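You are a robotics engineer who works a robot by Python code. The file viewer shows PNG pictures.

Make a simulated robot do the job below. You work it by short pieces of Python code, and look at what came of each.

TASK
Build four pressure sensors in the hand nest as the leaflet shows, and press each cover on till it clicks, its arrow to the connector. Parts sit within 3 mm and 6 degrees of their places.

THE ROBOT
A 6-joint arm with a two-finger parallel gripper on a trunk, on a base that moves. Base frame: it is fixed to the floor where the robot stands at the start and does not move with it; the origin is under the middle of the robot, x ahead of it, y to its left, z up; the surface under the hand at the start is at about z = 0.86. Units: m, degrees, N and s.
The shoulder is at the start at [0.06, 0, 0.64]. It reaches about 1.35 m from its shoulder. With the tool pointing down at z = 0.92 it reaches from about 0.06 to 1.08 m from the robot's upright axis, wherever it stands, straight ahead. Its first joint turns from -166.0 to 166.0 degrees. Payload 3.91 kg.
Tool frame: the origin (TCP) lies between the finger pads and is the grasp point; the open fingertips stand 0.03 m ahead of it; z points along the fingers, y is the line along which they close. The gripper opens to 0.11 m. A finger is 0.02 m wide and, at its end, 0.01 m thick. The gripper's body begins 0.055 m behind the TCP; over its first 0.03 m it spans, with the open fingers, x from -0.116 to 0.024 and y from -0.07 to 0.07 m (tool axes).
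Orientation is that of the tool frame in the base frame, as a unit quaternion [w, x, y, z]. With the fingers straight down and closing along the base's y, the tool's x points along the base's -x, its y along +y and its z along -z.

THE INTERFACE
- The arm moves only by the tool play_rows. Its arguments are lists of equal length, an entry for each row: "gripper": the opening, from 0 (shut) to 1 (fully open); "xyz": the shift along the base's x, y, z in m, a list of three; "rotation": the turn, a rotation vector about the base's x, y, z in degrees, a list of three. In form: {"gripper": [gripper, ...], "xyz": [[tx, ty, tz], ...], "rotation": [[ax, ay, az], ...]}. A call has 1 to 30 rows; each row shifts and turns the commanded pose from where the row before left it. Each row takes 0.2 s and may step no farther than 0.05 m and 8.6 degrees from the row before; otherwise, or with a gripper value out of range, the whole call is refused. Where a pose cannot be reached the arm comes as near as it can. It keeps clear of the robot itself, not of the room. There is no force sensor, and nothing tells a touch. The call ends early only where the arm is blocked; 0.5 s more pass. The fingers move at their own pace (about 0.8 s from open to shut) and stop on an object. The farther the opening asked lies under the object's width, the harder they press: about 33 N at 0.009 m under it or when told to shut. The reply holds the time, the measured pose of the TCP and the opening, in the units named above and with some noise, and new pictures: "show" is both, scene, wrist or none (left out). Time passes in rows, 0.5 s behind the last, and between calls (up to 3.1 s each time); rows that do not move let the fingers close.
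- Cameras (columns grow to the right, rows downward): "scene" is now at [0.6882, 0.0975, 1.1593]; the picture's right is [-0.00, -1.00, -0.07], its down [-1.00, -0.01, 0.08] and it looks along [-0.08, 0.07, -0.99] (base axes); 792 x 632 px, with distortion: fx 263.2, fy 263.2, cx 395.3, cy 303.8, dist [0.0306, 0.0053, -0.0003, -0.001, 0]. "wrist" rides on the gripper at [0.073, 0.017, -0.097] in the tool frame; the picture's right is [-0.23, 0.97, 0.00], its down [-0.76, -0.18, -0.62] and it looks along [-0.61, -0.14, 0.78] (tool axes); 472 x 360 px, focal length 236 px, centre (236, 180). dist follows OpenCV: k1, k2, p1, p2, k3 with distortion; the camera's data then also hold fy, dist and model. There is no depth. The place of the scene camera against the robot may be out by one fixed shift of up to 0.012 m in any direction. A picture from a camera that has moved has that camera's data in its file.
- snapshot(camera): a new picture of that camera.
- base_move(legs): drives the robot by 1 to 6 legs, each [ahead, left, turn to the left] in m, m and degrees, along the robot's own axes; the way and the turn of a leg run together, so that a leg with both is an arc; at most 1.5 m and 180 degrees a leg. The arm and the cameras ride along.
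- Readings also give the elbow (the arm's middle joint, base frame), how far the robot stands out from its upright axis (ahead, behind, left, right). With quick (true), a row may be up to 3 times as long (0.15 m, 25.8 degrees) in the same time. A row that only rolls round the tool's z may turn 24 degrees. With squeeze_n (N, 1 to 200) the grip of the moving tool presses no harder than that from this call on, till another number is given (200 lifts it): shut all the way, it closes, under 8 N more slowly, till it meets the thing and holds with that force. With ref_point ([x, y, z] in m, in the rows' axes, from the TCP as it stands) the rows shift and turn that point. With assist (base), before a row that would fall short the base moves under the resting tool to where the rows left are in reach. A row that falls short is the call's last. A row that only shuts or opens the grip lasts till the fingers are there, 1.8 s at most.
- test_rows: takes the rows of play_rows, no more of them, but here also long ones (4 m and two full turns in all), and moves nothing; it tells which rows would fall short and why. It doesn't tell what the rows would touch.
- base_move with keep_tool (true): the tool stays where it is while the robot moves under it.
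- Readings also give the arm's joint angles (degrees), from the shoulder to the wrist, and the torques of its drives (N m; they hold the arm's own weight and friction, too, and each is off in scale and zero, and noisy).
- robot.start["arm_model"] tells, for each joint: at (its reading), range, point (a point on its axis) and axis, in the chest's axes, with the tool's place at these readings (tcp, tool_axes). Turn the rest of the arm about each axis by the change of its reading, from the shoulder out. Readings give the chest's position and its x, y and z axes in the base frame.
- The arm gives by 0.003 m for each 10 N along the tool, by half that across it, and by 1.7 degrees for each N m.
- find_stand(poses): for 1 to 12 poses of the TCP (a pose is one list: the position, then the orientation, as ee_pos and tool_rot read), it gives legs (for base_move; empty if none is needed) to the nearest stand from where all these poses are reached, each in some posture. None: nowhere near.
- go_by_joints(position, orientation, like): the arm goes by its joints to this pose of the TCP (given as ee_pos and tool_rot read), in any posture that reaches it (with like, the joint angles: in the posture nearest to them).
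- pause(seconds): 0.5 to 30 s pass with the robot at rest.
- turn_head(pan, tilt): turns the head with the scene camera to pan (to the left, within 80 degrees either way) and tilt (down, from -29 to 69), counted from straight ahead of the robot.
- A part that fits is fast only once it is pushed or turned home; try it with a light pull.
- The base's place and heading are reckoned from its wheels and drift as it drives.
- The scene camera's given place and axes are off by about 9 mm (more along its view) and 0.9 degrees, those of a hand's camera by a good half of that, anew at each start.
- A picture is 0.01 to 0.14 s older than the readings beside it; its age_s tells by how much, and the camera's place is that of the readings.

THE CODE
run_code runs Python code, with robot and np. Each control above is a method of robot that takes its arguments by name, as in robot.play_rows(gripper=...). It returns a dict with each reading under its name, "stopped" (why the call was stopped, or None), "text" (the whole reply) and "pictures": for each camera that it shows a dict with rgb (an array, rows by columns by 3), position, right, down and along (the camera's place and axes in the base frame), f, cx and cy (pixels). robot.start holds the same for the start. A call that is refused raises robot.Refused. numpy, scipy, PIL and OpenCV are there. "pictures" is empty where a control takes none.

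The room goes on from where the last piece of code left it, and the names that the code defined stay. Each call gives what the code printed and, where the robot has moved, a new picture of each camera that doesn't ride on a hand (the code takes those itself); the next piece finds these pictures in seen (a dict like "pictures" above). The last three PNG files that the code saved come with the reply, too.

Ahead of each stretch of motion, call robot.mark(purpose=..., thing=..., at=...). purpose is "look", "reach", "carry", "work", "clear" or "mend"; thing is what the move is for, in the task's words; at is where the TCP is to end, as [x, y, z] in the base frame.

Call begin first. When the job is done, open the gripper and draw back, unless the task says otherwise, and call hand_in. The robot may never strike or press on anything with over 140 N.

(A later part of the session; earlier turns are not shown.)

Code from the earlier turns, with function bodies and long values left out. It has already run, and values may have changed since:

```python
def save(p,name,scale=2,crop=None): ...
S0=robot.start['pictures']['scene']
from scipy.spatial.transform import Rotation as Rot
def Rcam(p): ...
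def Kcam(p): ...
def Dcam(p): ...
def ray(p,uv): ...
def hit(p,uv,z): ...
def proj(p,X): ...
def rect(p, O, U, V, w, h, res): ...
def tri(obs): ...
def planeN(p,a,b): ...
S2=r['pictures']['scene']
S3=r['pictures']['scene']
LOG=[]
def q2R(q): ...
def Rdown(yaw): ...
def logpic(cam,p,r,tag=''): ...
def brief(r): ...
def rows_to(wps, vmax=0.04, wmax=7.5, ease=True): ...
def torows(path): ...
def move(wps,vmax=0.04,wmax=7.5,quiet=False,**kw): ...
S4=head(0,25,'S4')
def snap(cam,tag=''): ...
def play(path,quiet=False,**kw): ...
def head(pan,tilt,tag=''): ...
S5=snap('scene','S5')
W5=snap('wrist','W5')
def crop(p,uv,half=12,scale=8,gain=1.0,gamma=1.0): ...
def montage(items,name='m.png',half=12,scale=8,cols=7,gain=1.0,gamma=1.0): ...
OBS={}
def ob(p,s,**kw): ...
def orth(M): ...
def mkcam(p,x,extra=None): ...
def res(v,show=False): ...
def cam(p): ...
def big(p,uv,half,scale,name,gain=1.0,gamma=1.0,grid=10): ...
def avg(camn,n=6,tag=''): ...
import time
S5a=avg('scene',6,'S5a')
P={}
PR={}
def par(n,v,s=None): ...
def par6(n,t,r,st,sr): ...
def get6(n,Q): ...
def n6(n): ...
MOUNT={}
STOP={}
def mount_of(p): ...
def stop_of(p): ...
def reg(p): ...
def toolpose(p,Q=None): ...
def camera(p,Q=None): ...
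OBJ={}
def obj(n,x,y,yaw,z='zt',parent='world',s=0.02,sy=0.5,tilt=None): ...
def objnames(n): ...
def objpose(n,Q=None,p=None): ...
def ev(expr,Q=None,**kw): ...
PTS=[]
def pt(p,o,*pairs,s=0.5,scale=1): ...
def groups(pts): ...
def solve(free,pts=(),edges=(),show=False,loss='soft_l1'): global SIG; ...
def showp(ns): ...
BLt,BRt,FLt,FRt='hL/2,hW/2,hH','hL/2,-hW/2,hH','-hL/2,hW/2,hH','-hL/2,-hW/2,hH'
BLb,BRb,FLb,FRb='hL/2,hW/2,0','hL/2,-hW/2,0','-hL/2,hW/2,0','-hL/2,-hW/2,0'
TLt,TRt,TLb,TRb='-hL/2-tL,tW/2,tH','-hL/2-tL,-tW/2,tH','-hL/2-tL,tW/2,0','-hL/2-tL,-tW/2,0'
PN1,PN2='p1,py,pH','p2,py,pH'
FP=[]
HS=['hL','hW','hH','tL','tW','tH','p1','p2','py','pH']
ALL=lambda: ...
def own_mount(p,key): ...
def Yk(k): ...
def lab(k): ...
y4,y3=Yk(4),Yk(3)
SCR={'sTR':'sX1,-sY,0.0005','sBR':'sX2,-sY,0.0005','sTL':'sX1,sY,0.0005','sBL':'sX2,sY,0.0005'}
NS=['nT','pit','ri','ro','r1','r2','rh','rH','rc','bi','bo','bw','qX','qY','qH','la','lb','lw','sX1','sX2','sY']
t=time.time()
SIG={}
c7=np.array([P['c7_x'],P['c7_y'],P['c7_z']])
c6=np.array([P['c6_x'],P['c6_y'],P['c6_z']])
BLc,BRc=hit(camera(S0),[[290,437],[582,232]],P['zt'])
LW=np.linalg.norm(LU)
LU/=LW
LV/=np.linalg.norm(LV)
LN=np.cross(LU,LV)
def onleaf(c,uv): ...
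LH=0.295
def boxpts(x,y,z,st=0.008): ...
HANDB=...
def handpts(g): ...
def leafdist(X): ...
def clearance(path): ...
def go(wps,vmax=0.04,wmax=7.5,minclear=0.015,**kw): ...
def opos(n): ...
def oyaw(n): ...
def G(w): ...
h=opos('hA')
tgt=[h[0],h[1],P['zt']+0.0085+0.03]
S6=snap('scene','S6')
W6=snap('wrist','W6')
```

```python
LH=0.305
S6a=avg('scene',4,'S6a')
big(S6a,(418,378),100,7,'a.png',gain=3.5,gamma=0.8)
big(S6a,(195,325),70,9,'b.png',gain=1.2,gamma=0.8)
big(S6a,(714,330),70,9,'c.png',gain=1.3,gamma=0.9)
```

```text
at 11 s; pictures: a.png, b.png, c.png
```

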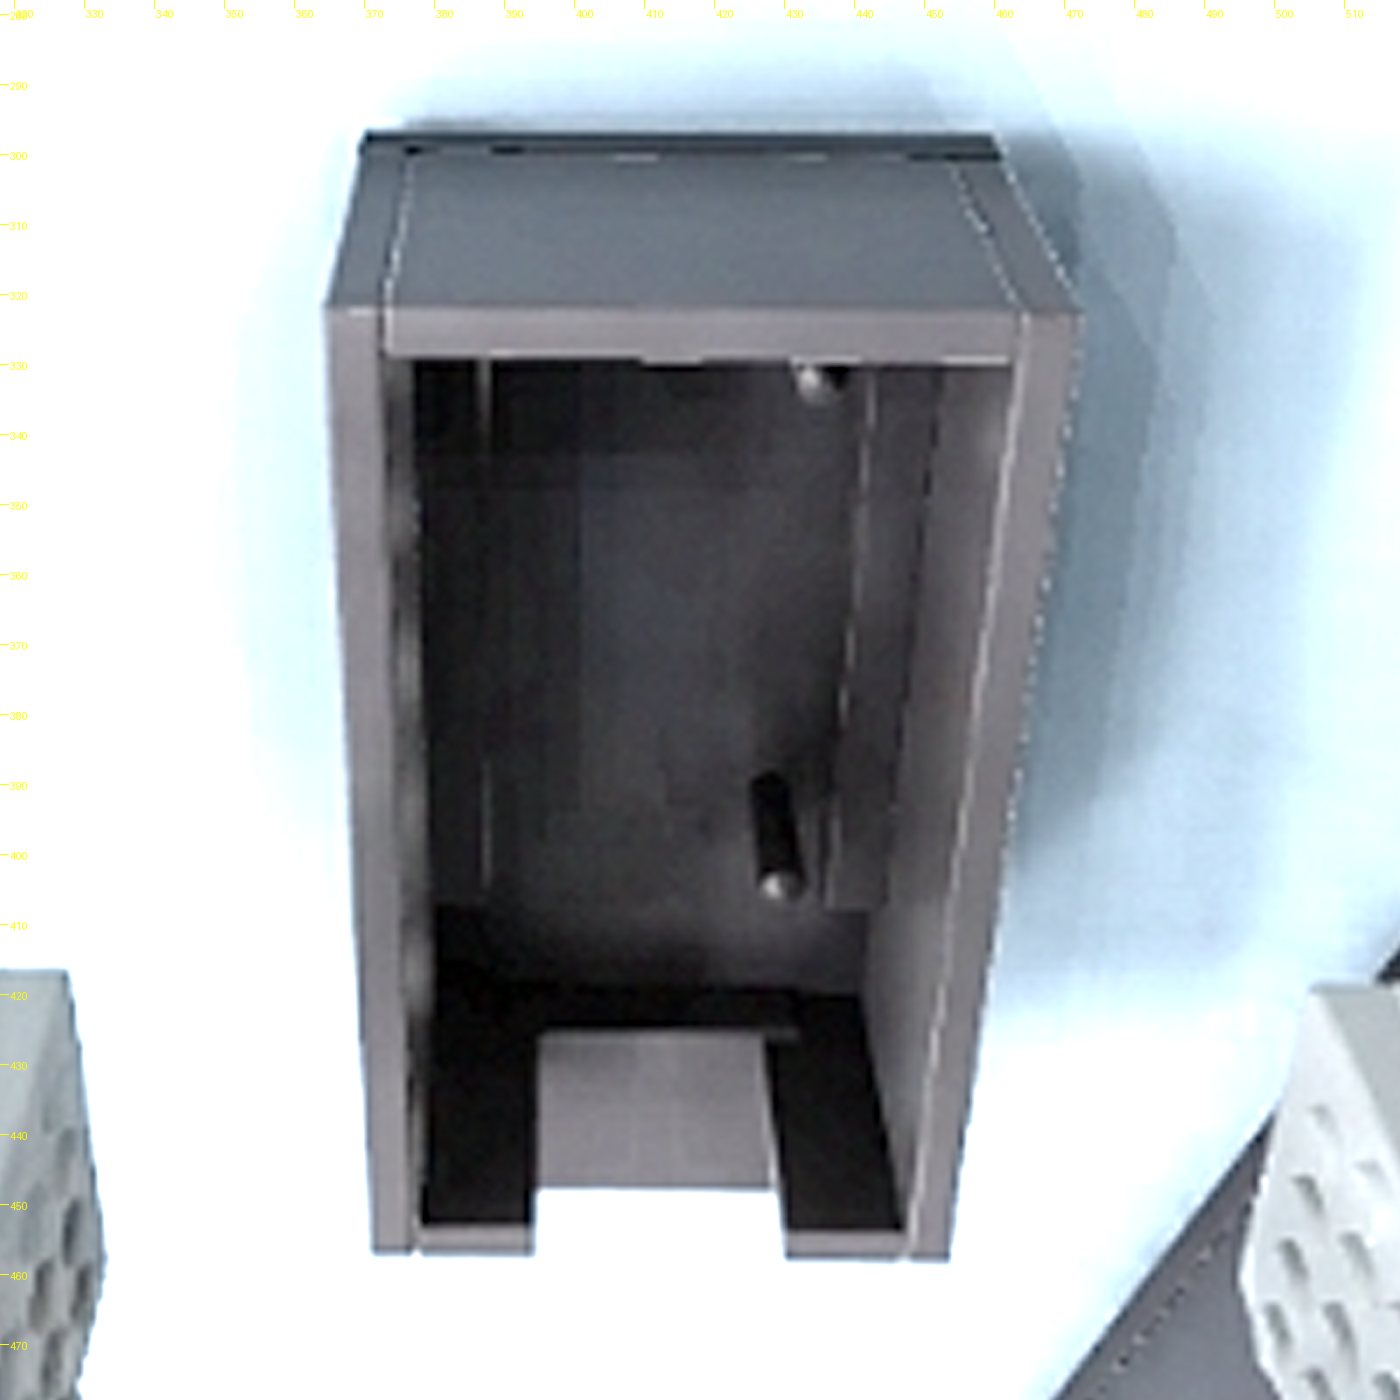

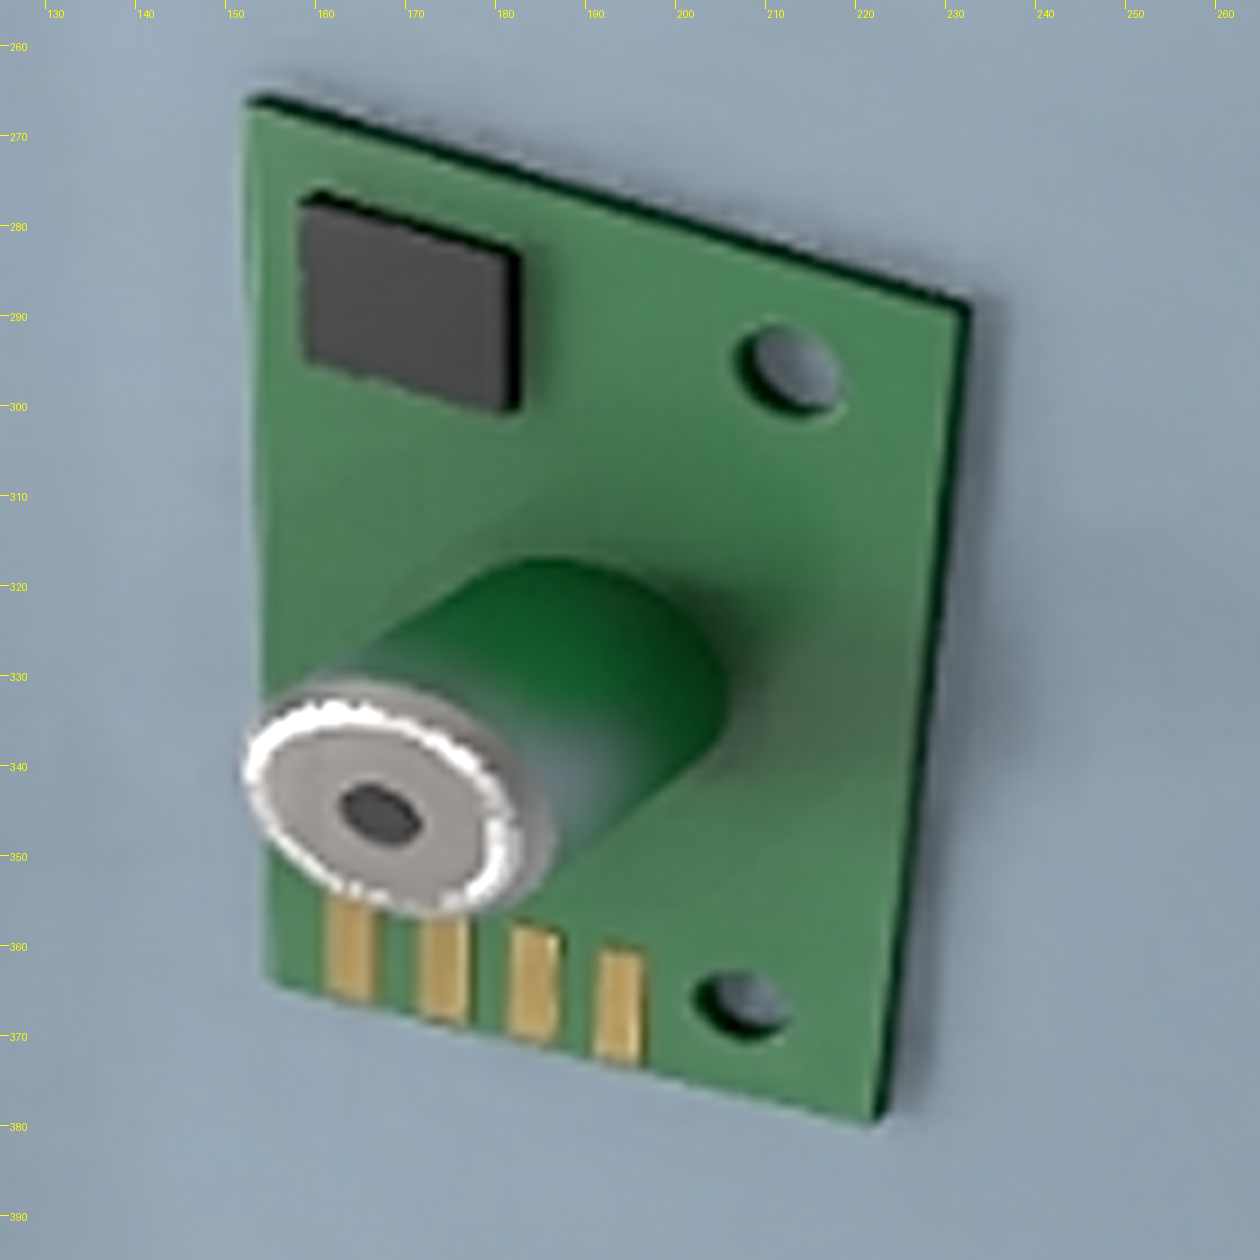

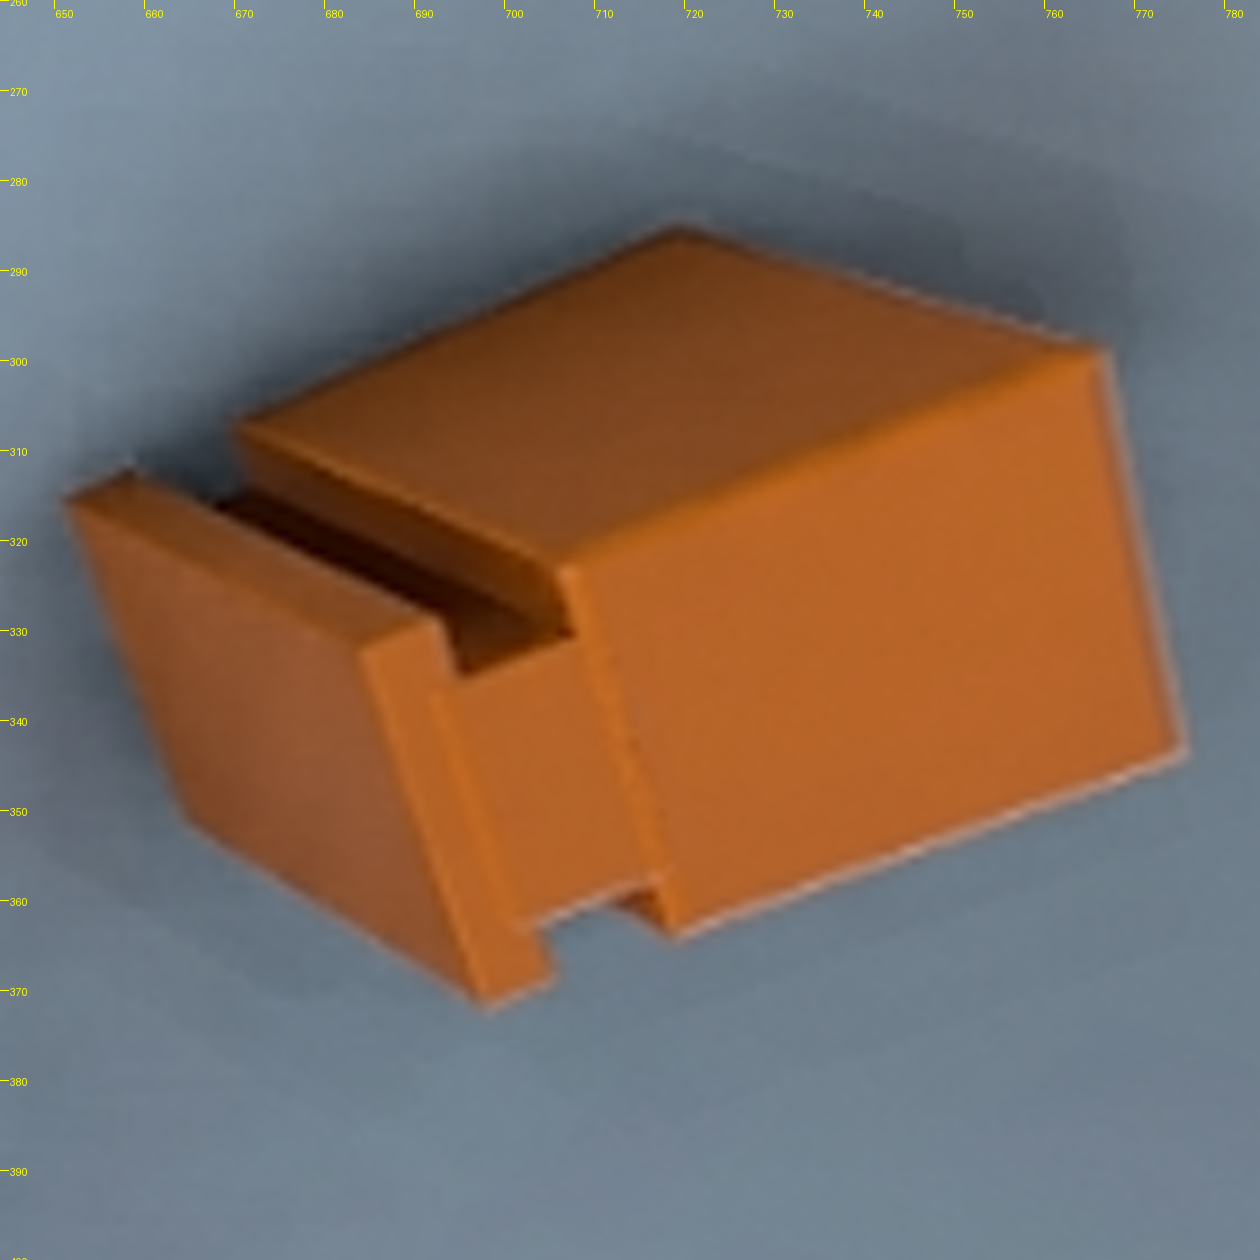

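```python
W6a=avg('wrist',4,'W6a')
big(W6a,(232,112),70,9,'a.png',gain=2.5,gamma=0.8)
big(W6a,(360,110),45,12,'b.png',gain=1.2,gamma=0.8)
big(W6a,(80,195),65,10,'c.png',gain=1.3,gamma=0.9)
```

```text
at 11 s; pictures: a.png, b.png, c.png
```

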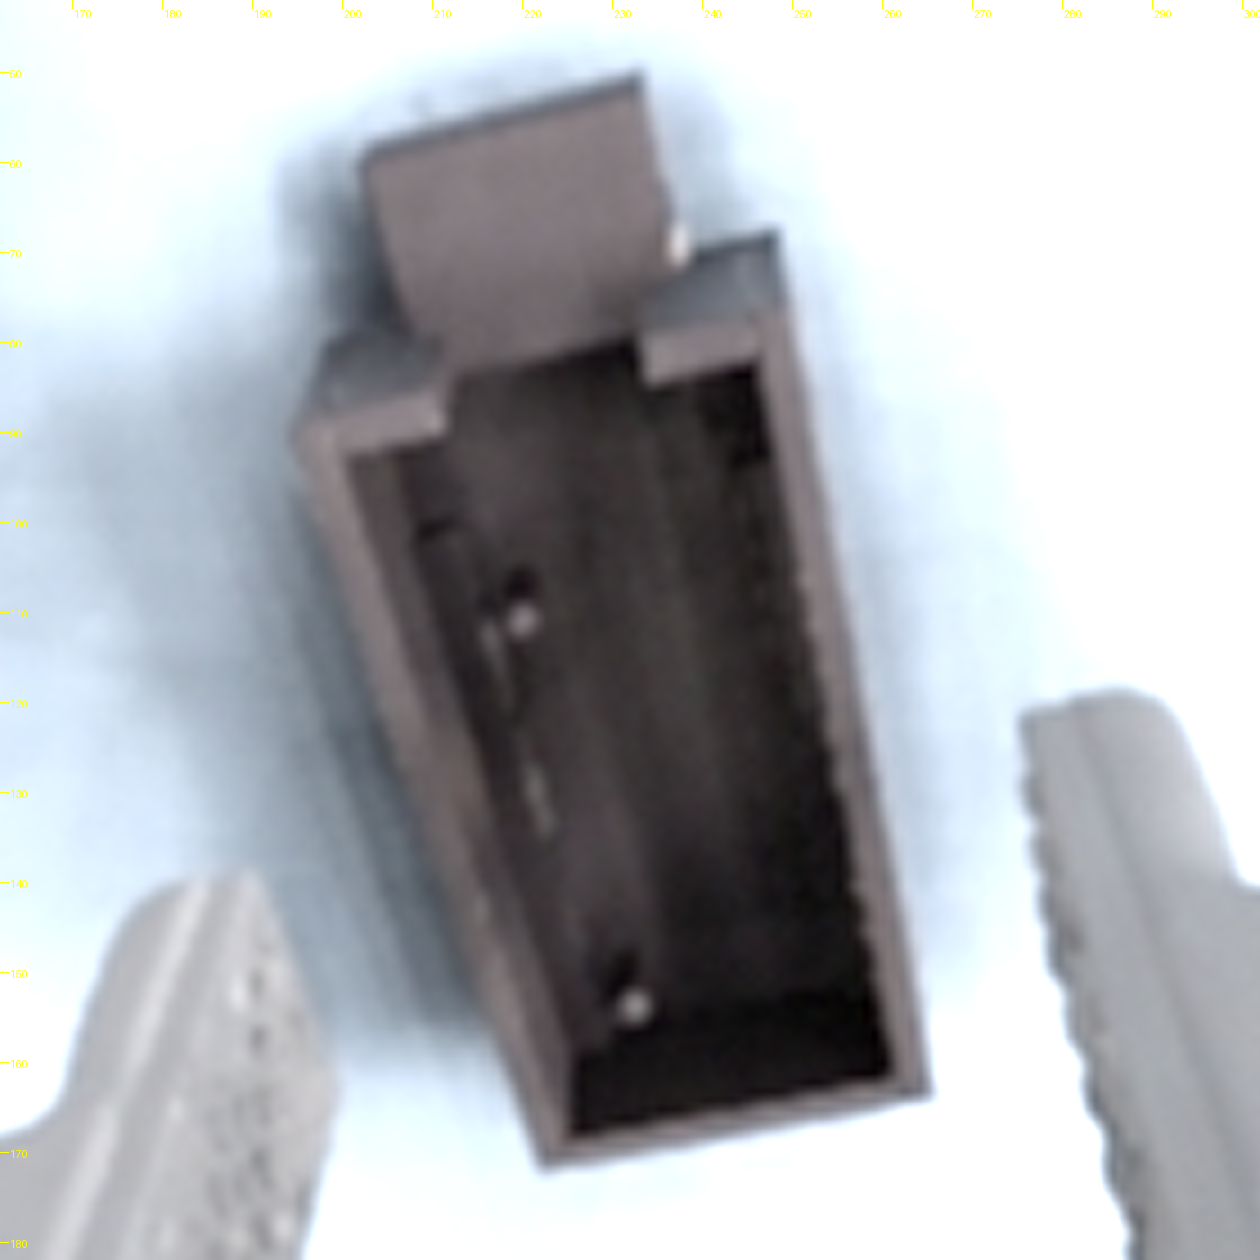

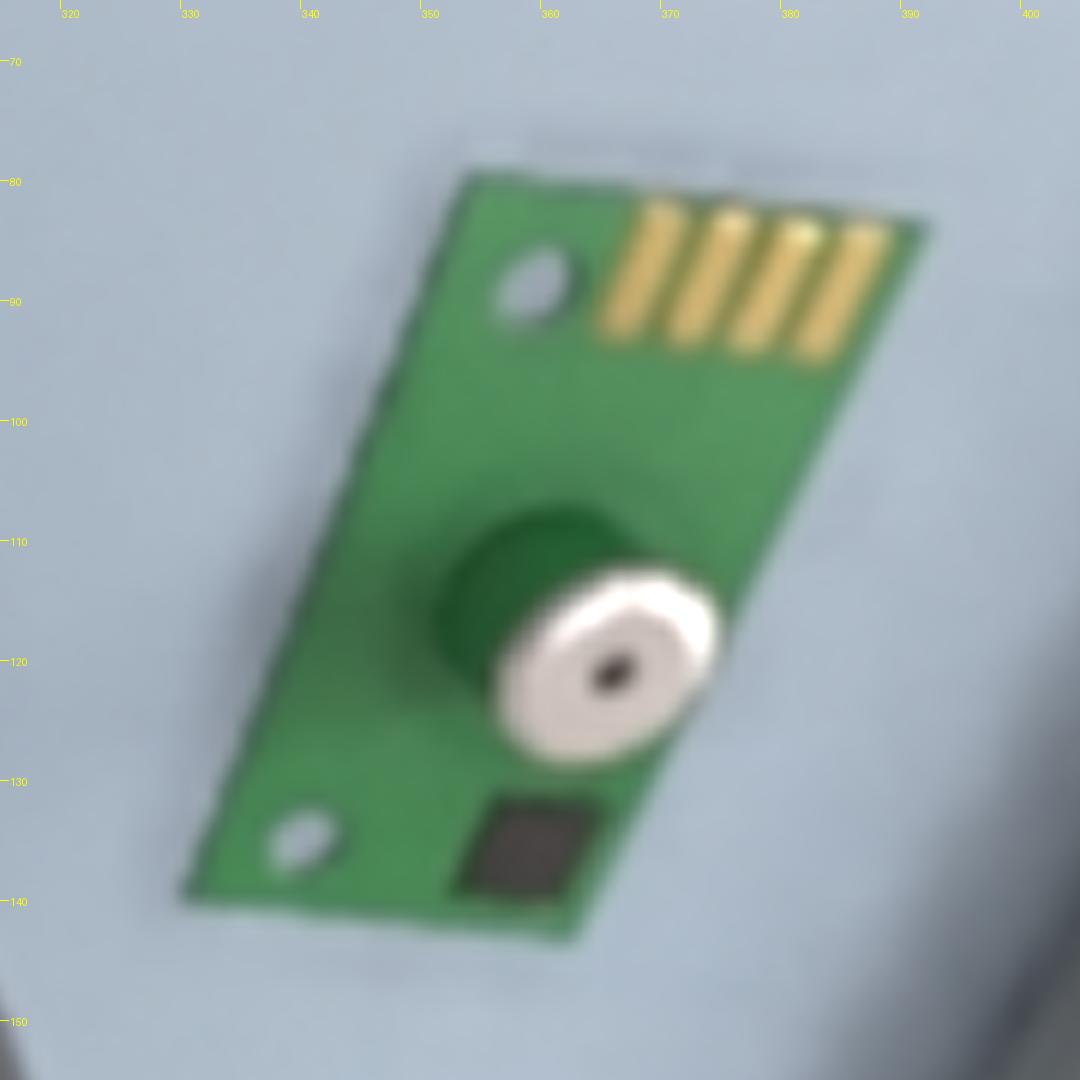

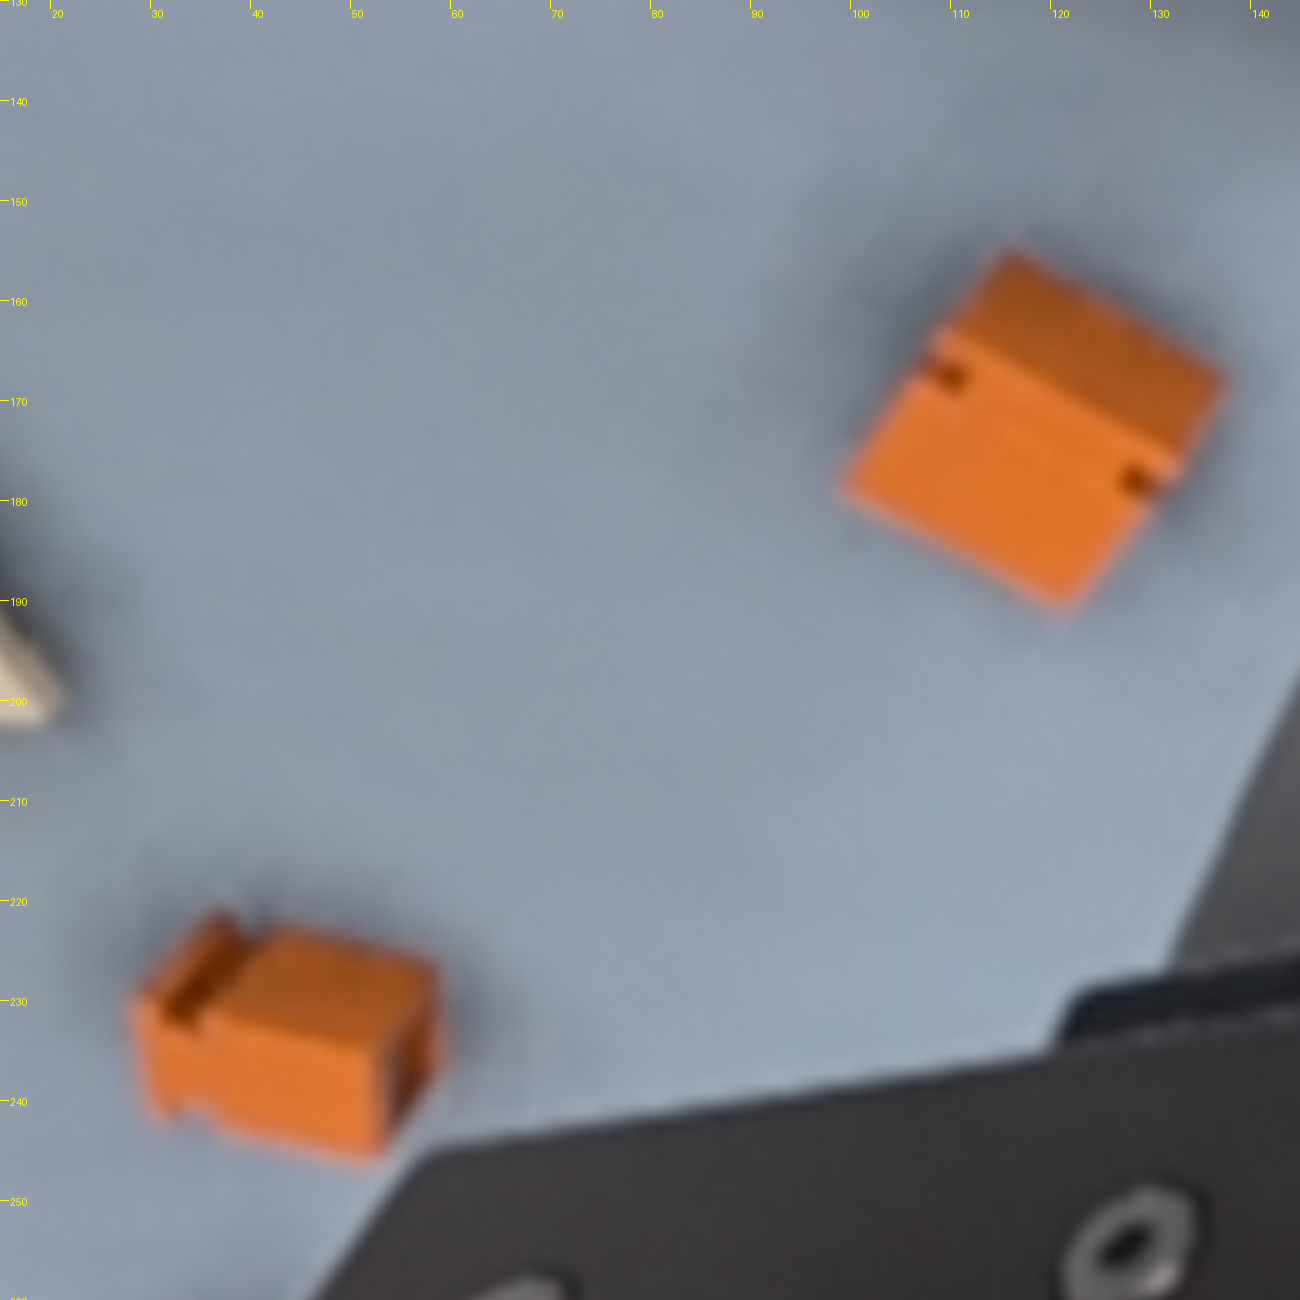

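```python
for n,val in dict(wt=.0028,sW=.0155,lH=.006,lY=.0105,lF=-.018,fl=.002,bL=.044,bW=.027,bT=.0016,o1=.018,o2=-.018,oy=-.007,sH=.012,sx=0,cW=.02,cH=.013,nW=.014,cg=.0045,fT=.0025,cL=.017).items(): par(n,val,0.01)
obj('gA',0.457,0.070,20); obj('cB',0.59,-0.085,160); obj('cA',0.39,0.01,18); obj('cC',0.715,-0.14,-90)
pt(S6,'hA',BLb,(370,296.7),BRb,(459.9,297.3),BLt,(364.4,322),BRt,(473,322.9),FLt,(371.1,457.1),FRt,(453.7,458.3),'-hL/2,sW/2,hH',(394.4,457.3),'-hL/2,-sW/2,hH',(430.3,458),'-hL/2+wt,sW/2,hH',(394.1,453.3),'-hL/2+wt,-sW/2,hH',(430.3,453.9),
 '-hL/2+wt,sW/2,tH',(395.1,425.4),'-hL/2+wt,-sW/2,tH',(427.3,425.9),'hL/2-wt,hW/2-wt,hH',(373.3,328.7),'hL/2-wt,-hW/2+wt,hH',(462.6,329.9),'-hL/2+wt,hW/2-wt,hH',(378,452.9),'-hL/2+wt,-hW/2+wt,hH',(447,454),PN2,(429.4,404.4),PN1,(434.9,332.7),
 'lF,-lY,lH',(436,407.7),'lF,-hW/2+wt,lH',(444.7,407.7),'-hL/2+wt,-hW/2+wt,fl',(441.1,420.1))
pt(W6,'hA',BRt,(222,172.2),BLt,(265.9,163.8),FLb,(248.6,67.3),TLb,(233.4,49.6),TRb,(202,58.7),FRt,(194.8,89.2),PN2,(220,110.9),PN1,(232.4,153.4),'-hL/2+wt,sW/2,hH',(233.8,84.9),'-hL/2+wt,-sW/2,hH',(211.4,90),'lF,-lY,lH',(213.3,100.9),'lF,-hW/2+wt,lH',(208.4,102.2),s=0.7)
pt(W6,'hB',BRt,(272/3,318/3),BLt,(440/3,337/3),BLb,(463/3,302/3),PN1,(331/3,267/3),PN2,(293/3,72/3),s=0.8)
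pt(S6,'hB',BRt,(1235/2,943/2),BLb,(1045/2,819/2),FLb,(922/2,980/2),FLt,(941/2,1066/2),s=0.8)
pt(S6,'hC',FRb,(1331/2,980/2),BRb,(1305/2,1114/2),BRt,(1378/2,1213/2),BLt,(1536/2,1218/2),TRb,(1368/2,949/2),TLb,(1465/2,942/2),s=0.8)
pt(S6,'nest',SCR['sBR'],(14/2,844/2),s=1)
pt(W6,'tool','-fw,-w/2,-fz',(190.3,138.7),'fw,-w/2,-fz',(199.8,162.6),'-fw,w/2,-fz',(275.1,121.1),s=0.7)
pt(S6,'tool','fw,w/2,-fz',(327.4,416.6),'-fw,w/2,-fz',(333.4,458.3),'fw,-w/2,-fz',(505.3,418.6),'-fw,-w/2,-fz',(494.6,459.4),s=0.7)
gBL,gBR,gFR,gFL,gO1,gO2,gS='bL/2,bW/2,bT','bL/2,-bW/2,bT','-bL/2,-bW/2,bT','-bL/2,bW/2,bT','o1,oy,bT','o2,oy,bT','sx,0,sH'
pt(S6,'gA',gBL,(152,266.3),gBR,(231.3,290),'bL/2,-bW/2,0',(233.2,288.9),gFR,(221.8,380.2),'-bL/2,-bW/2,0',(223.6,378.6),gFL,(154.8,364.4),gO1,(212.6,296.2),gO2,(207.4,366.7),gS,(167.2,345.6))
pt(W6,'gA','-bL/2,-bW/2,0',(354,79),gFL,(392.9,83.1),gBL,(362.9,143.8),gBR,(330,140.4),gO2,(360,88.9),gO1,(340.5,135.2),gS,(366.1,121.2),s=0.7)
pt(S5,'gA',gBL,(276.3,168.8),gBR,(317.3,177.8),gFR,(314.2,244),gFL,(277.8,237.2),gO1,(307.3,184),gO2,(305.8,234.7),gS,(290,210.2))
for i in (S0['id'],S4['id']): pt(LOG[i],'gA',gS,OBS[(i,'g1')])
def cc(x,y,z): return {'F':'cg/2+fT','f':'cg/2','b':'-cg/2','B':'-cg/2-cL'}[x]+','+{'+':'cW/2','-':'-cW/2','p':'nW/2','m':'-nW/2'}[y]+','+{'t':'cH','0':'0'}[z]
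pt(S6,'cB',cc(*'F-0'),(650.9,315.3),cc(*'F-t'),(684,332.4),cc(*'F+t'),(697.9,372.6),cc(*'F+0'),(664.6,351.3),cc(*'f-t'),(693.1,328.7),cc(*'f+t'),(705.9,369.1),cc(*'f-0'),(658.8,312),cc(*'fmt'),(694.8,335.7),cc(*'bmt'),(708.1,330.4),cc(*'fpt'),(704,363.1),cc(*'b-t'),(705.8,323),cc(*'b-0'),(669.3,307.2),cc(*'b+t'),(719,364.7),cc(*'B-0'),(719.6,284.7),cc(*'B-t'),(767.1,298.8),cc(*'B+t'),(776.2,343.9))
pt(W6,'cB',cc(*'F+0'),(116,154.5),cc(*'F-0'),(138.2,167.7),cc(*'B+t'),(98.6,179),cc(*'B-t'),(121.8,191.7),s=0.7)
pt(S5,'cB',cc(*'F-0'),(558,150.2),cc(*'F+0'),(573.2,175.2),cc(*'F+t'),(586.2,174.4),cc(*'B-t'),(605.2,115.8),cc(*'B+t'),(620.6,144.8),cc(*'b+t'),(594.8,166.4))
pt(S5,'cA',cc(*'F+0'),(323.3,306),cc(*'F-0'),(347,310.5),cc(*'B+t'),(316.5,334.7),cc(*'B-t'),(341.2,339))
pt(S6,'cA',cc(*'F+0'),(235,457.5),cc(*'B+t'),(214.5,509)); pt(S0,'cA',cc(*'F+0'),(478.9,531.9),cc(*'F-0'),(495.7,528.3))
pt(W6,'cC',cc(*'F-0'),(36.5,220.8),cc(*'F-t'),(27.8,229.7),cc(*'B-0'),(59.2,226.3),cc(*'B+t'),(53,246.5),cc(*'F+t'),(30.2,242.3),s=0.8)
pt(S0,'cC',cc(*'F+t'),(1327/2,518/2),cc(*'F-t'),(1329/2,556/2),s=0.8)
HS+=['wt','sW','lH','lY','lF','fl']; BS=['bL','bW','bT','o1','o2','oy','sH','sx']; CS=['cW','cH','nW','cg','fT','cL']
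t=time.time(); print(solve(ALL(),PTS),time.time()-t)
showp(['zt','fw','fz']+HS); showp(BS); showp(CS); showp(NS)
for o in OBJ: showp(objnames(o))
for k in list(MOUNT)+list(STOP): showp(n6(k))
solve(['nest.x'],[a for a in PTS if a[0]['tag'] in('S6','W6') or a[1]=='tool'],show=True)
```

```text
(np.float64(222.88309395872656), 708) 38.724581480026245
zt=862.21±0.76; fw=9.35±0.09; fz=29.99±0.49; hL=65.48±0.18; hW=34.90±0.13; hH=20.45±0.13; tL=12.37±0.17; tW=20.53±0.23; tH=6.69±0.21; p1=23.45±0.18; p2=-12.28±0.20; py=-7.02±0.12; pH=11.32±0.26; wt=2.74±0.08; sW=15.14±0.19; lH=6.95±0.31; lY=10.84±0.23; lF=-18.44±0.28; fl=3.43±0.32
bL=46.98±0.21; bW=27.58±0.18; bT=0.68±0.21; o1=18.21±0.22; o2=-17.71±0.23; oy=-7.19±0.14; sH=12.71±0.26; sx=0.13±0.22
cW=20.70±0.13; cH=12.66±0.09; nW=14.04±0.29; cg=3.76±0.10; fT=2.53±0.10; cL=15.83±0.10
nT=12.53±0.36; pit=79.05±0.29; ri=18.35±0.19; ro=24.12±0.19; r1=26.00±0.10; r2=-24.58±0.24; rh=4.42±0.30; rH=5.93±0.24; rc=1.33±0.15; bi=32.45±0.22; bo=39.00±0.19; bw=11.62±0.19; qX=-37.46±0.26; qY=14.07±0.14; qH=6.25±0.18; la=-50.95±0.30; lb=-64.46±0.34; lw=14.56±0.13; sX1=54.98±0.26; sX2=-57.34±0.37; sY=164.02±0.57
hA.x=501.91±0.49; hA.y=-12.41±0.47; hA.a=39.20±0.15
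hB.x=490.54±0.54; hB.y=-97.02±0.55; hB.a=18.83±0.20
hC.x=521.93±0.67; hC.y=-209.40±0.78; hC.a=-126.58±0.20
nest.x=382.17±0.88; nest.y=277.16±0.97; nest.a=20.04±0.14
gA.x=457.84±0.55; gA.y=69.74±0.49; gA.a=20.12±0.20
cB.x=581.85±0.53; cB.y=-79.31±0.56; cB.a=164.53±0.23
cA.x=393.77±0.66; cA.y=9.53±0.56; cA.a=18.51±0.62
cC.x=709.80±0.91; cC.y=-146.83±0.83; cC.a=-86.41±1.53
mS_0_25.t0=-0.69±0.19; mS_0_25.t1=-0.23±0.23; mS_0_25.t2=0.26±0.51; mS_0_25.r0=-0.28±0.10; mS_0_25.r1=-0.14±0.10; mS_0_25.r2=-0.05±0.11
mW.t0=-1.33±0.38; mW.t1=1.03±0.32; mW.t2=1.11±0.59; mW.r0=-0.07±0.13; mW.r1=0.10±0.10; mW.r2=-0.09±0.11
mS_4_4.t0=0.33±0.56; mS_4_4.t1=-1.29±0.58; mS_4_4.t2=-0.02±0.66; mS_4_4.r0=-0.15±0.14; mS_4_4.r1=-0.26±0.12; mS_4_4.r2=-0.00±0.14
mS4.t0=1.45±0.25; mS4.t1=0.23±0.35; mS4.t2=-0.08±0.53; mS4.r0=-0.14±0.15; mS4.r1=-0.12±0.13; mS4.r2=-0.06±0.11
st0.t0=0.36±0.47; st0.t1=0.21±0.46; st0.t2=-0.35±0.43; st0.r0=0.10±0.08; st0.r1=0.02±0.09; st0.r2=0.04±0.08
st1.t0=-0.24±0.57; st1.t1=-0.34±0.53; st1.t2=-1.26±0.53; st1.r0=0.06±0.09; st1.r1=-0.02±0.10; st1.r2=0.00±0.10
st2.t0=-0.05±0.47; st2.t1=0.29±0.45; st2.t2=1.72±0.49; st2.r0=-0.06±0.08; st2.r1=0.01±0.08; st2.r2=-0.03±0.08
S4 tool [[-0.2, 0.1], [-0.2, -0.2], [-0.1, -0.4], [0.4, 1.1]]
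S5 tool [[-0.0, 0.9], [0.3, -0.1], [-0.7, 0.7], [-0.7, 1.9]]
W0 tool [[0.7, 0.3], [-0.1, -0.0], [-0.3, -0.2], [-0.2, -0.1]]
W5 tool [[0.8, 0.3], [-0.6, -0.2]]
S6 hA [[0.7, 0.1], [-0.8, 0.2], [0.3, -0.3], [-0.7, -0.3], [0.2, -0.0], [-0.2, -0.1], [0.1, 0.0], [-0.2, -0.2], [0.4, -0.4], [0.2, -0.5], [-0.2, -0.2], [-0.1, -0.3], [0.1, 0.4], [0.3, -0.1], [-0.4, -0.2], [0.5, -0.3], [-0.2, 0.3], [-0.3, -0.3], [-0.1, -0.1], [-0.2, 0.1], [0.3, -0.0]]
W6 hA [[0.1, -0.1], [0.3, 0.0], [-0.1, -0.3], [0.2, -0.4], [0.8, -1.4], [-0.6, -0.2], [0.2, -0.2], [-0.0, 0.1], [0.9, -0.9], [-0.6, -0.3], [-0.4, 0.2], [-0.9, 0.1]]
W6 hB [[0.2, -0.0], [-0.7, 0.3], [0.2, 0.6], [0.2, -0.1], [-0.1, 0.4]]
S6 hB [[-0.1, 0.2], [-0.8, -0.6], [-0.0, -1.9], [-0.3, -0.6]]
S6 hC [[-0.0, 0.9], [-0.0, -1.4], [0.1, 0.8], [0.4, -0.2], [0.6, 0.5], [0.1, 0.6]]
S6 nest [[-1.9, -0.4]]
W6 tool [[0.9, 0.3], [0.8, 0.4], [-0.6, 0.4]]
S6 tool [[2.3, -0.9], [1.5, -0.5], [-0.7, -0.7], [0.2, 0.7]]
S6 gA [[-0.2, -0.1], [0.4, -0.1], [-0.5, 0.3], [0.4, 0.2], [-0.5, 0.7], [0.0, 0.0], [0.1, 0.2], [0.1, 0.1], [0.1, 0.2]]
W6 gA [[0.0, 0.1], [0.1, 0.7], [0.2, -0.3], [0.1, -0.1], [0.1, 0.2], [0.1, -0.0], [-0.1, 0.1]]
S6 cB [[0.1, 0.1], [0.1, -0.1], [0.1, -0.5], [0.2, 0.5], [-0.3, 0.0], [0.3, 0.0], [-0.5, 0.2], [0.2, -0.1], [0.0, -0.1], [0.1, -0.1], [0.2, 0.3], [0.1, -0.0], [-0.3, -0.1], [0.3, 0.2], [-0.0, -0.0], [0.1, 0.3]]
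W6 cB [[0.0, -0.6], [0.3, -0.5], [0.3, -0.5], [0.3, -0.9]]
S6 cA [[-0.2, 0.3], [-0.3, -0.1]]
W6 cC [[-0.4, -0.1], [0.1, 0.4], [-0.3, -0.3], [0.1, -0.1], [0.1, -0.7]]
at 11 s; pictures: none, as the robot has not moved
```

```python
def deps(p,o,ex):
    d=set(compile(ex,'e','eval').co_names)|set(n6(p['mk']))|set(n6(p['sk']))
    while o not in('world','tool'):
        d|=set(objnames(o)); z=OBJ[o]['z']
        if z: d|=set(compile(z,'e','eval').co_names)
        o=OBJ[o]['parent']
    return d
def solve(free,pts=(),edges=(),show=False,iters=30):
    free=list(dict.fromkeys(free)); Q=dict(P); F=[]
    def rob(r): r=np.nan_to_num(r); return np.sign(r)*np.sqrt(2*(np.sqrt(1+r*r)-1)+1e-18)
    for p,o,ex,uv,s in groups(pts):
        def g(det=False,p=p,o=o,ex=ex,uv=uv,s=s):
            t,R=objpose(o,Q,p); e=proj(camera(p,Q),np.array(ev(ex,Q,w=p['w']))@R.T+t)-uv
            if det: print(p['tag'],o,np.round(e,1).tolist())
            return rob((e/s[:,None]).ravel())
        d=deps(p,o,ex); F.append((g,[i for i,n in enumerate(free) if n in d]))
    for p,o,ex,idx,a,m,nrm,s in edges:
        def g(det=False,p=p,o=o,ex=ex,idx=idx,a=a,m=m,nrm=nrm,s=s):
            t,R=objpose(o,Q,p); E=np.array(ev(ex,Q,w=p['w']),float); X=E[idx,0]*(1-a[:,None])+E[idx,1]*a[:,None]
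            e=((proj(camera(p,Q),X@R.T+t)-m)*nrm).sum(1)
            if det: print('  ',p['tag'],o,'edges',len(e),'rms %.2f'%np.sqrt((e**2).mean()),'med %.2f'%np.median(np.abs(e)))
            return rob(e/0.4)*0.4/s
        d=deps(p,o,ex); F.append((g,[i for i,n in enumerate(free) if n in d]))
    n=len(free); pm=np.array([PR[k][0] for k in free]); pw=np.array([1/PR[k][1] if PR[k][1] else 0 for k in free])
    def cost(x):
        Q.update(zip(free,x)); return sum((g()**2).sum() for g,_ in F)+(((x-pm)*pw)**2).sum()
    x=np.array([P[k] for k in free]); lam=1e-4; c=cost(x)
    for it in range(iters):
        Q.update(zip(free,x)); H=np.diag(pw**2)+1e-9*np.eye(n); gr=pw**2*(x-pm)
        for g,ids in F:
            if not ids: continue
            r=g(); J=np.empty((len(r),len(ids)))
            for k,i in enumerate(ids):
                Q[free[i]]=x[i]+1e-6; J[:,k]=(g()-r)/1e-6; Q[free[i]]=x[i]
            H[np.ix_(ids,ids)]+=J.T@J; gr[ids]+=J.T@r
        while True:
            dx=-np.linalg.solve(H+lam*np.diag(np.diag(H)),gr); c2=cost(x+dx)
            if c2<=c or lam>1e6: break
            lam*=8
        gain=c-c2; x=x+dx; c=c2; lam=max(lam/10,1e-10)
        if gain<5e-3: break
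    P.update(zip(free,map(float,x))); Q.update(zip(free,x))
    if show:
        for g,_ in F: g(True)
    global SIG; SIG=dict(zip(free,np.sqrt(np.diag(np.linalg.inv(H)))))
    return round(float(c),1)
par('fy',0.0005,0.001)
for i,a in enumerate(PTS):
    if a[1]=='tool': PTS[i]=(a[0],a[1],a[2].replace('w/2','(w/2+fy)'),a[3],a[4])
t=time.time(); print(solve(ALL(),PTS),time.time()-t)
showp(['zt','fw','fz','fy']+HS); showp(BS); showp(CS); showp(NS)
for o in OBJ: showp(objnames(o))
for k in list(MOUNT)+list(STOP): showp(n6(k))
solve(['nest.x'],[a for a in PTS if a[1]=='tool'],show=True)
```

```text
202.7 1.861863613128662
zt=860.94±0.82; fw=9.47±0.10; fz=30.05±0.49; fy=0.76±0.16; hL=66.19±0.24; hW=35.27±0.15; hH=20.64±0.14; tL=12.48±0.17; tW=20.75±0.23; tH=6.73±0.21; p1=23.70±0.19; p2=-12.44±0.21; py=-7.10±0.13; pH=11.38±0.27; wt=2.75±0.08; sW=15.31±0.19; lH=6.94±0.32; lY=10.97±0.23; lF=-18.69±0.29; fl=3.42±0.32
bL=47.50±0.24; bW=27.89±0.19; bT=0.68±0.21; o1=18.41±0.23; o2=-17.91±0.24; oy=-7.27±0.14; sH=12.84±0.26; sx=0.12±0.23
cW=20.92±0.14; cH=12.80±0.09; nW=14.19±0.29; cg=3.80±0.10; fT=2.57±0.10; cL=15.99±0.11
nT=12.75±0.37; pit=79.80±0.33; ri=18.52±0.19; ro=24.35±0.20; r1=26.00±0.10; r2=-25.07±0.26; rh=4.46±0.31; rH=5.99±0.24; rc=1.34±0.15; bi=32.52±0.22; bo=39.13±0.20; bw=11.74±0.19; qX=-38.08±0.30; qY=14.20±0.14; qH=6.31±0.19; la=-51.70±0.35; lb=-65.34±0.39; lw=14.70±0.14; sX1=55.25±0.27; sX2=-58.15±0.41; sY=165.59±0.67
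hA.x=502.06±0.49; hA.y=-12.57±0.47; hA.a=39.17±0.15
hB.x=490.53±0.54; hB.y=-98.05±0.60; hB.a=18.80±0.20
hC.x=522.23±0.68; hC.y=-211.58±0.92; hC.a=-126.60±0.20
nest.x=381.55±0.90; nest.y=279.97±1.15; nest.a=20.01±0.14
gA.x=457.54±0.56; gA.y=70.51±0.52; gA.a=20.10±0.20
cB.x=582.84±0.57; cB.y=-80.18±0.59; cB.a=164.48±0.23
cA.x=392.78±0.69; cA.y=9.68±0.56; cA.a=18.49±0.61
cC.x=712.02±1.03; cC.y=-148.54±0.91; cC.a=-86.52±1.54
mS_0_25.t0=-1.67±0.29; mS_0_25.t1=-0.22±0.23; mS_0_25.t2=-0.56±0.54; mS_0_25.r0=-0.28±0.10; mS_0_25.r1=-0.15±0.10; mS_0_25.r2=-0.04±0.10
mW.t0=-0.37±0.43; mW.t1=1.25±0.32; mW.t2=-0.31±0.67; mW.r0=-0.17±0.13; mW.r1=0.10±0.10; mW.r2=-0.06±0.11
mS_4_4.t0=-1.16±0.65; mS_4_4.t1=-1.08±0.59; mS_4_4.t2=-0.90±0.69; mS_4_4.r0=-0.15±0.14; mS_4_4.r1=-0.25±0.12; mS_4_4.r2=0.03±0.14
mS4.t0=0.43±0.32; mS4.t1=0.30±0.35; mS4.t2=-0.90±0.56; mS4.r0=-0.12±0.15; mS4.r1=-0.13±0.13; mS4.r2=-0.04±0.11
st0.t0=-0.18±0.49; st0.t1=-0.14±0.47; st0.t2=-0.30±0.43; st0.r0=0.08±0.08; st0.r1=0.03±0.09; st0.r2=0.03±0.08
st1.t0=0.27±0.58; st1.t1=0.24±0.55; st1.t2=-0.27±0.58; st1.r0=0.08±0.09; st1.r1=-0.03±0.10; st1.r2=0.01±0.10
st2.t0=-0.03±0.47; st2.t1=0.06±0.46; st2.t2=0.67±0.54; st2.r0=-0.05±0.08; st2.r1=0.01±0.08; st2.r2=-0.04±0.08
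S4 tool [[-0.1, 0.1], [-0.0, -0.2], [-0.3, -0.5], [0.3, 1.0]]
S5 tool [[-0.6, 0.7], [-0.2, -0.3], [-0.4, 0.5], [-0.3, 1.6]]
W0 tool [[0.5, 0.2], [-0.3, -0.2], [-0.1, -0.5], [-0.0, -0.4]]
W5 tool [[0.4, 0.2], [-0.3, -0.5]]
W6 tool [[0.1, 0.2], [0.2, 0.4], [0.1, 0.0]]
S6 tool [[0.8, -1.1], [0.3, -0.7], [0.4, -0.9], [1.3, 0.4]]
at 11 s; pictures: none, as the robot has not moved
```

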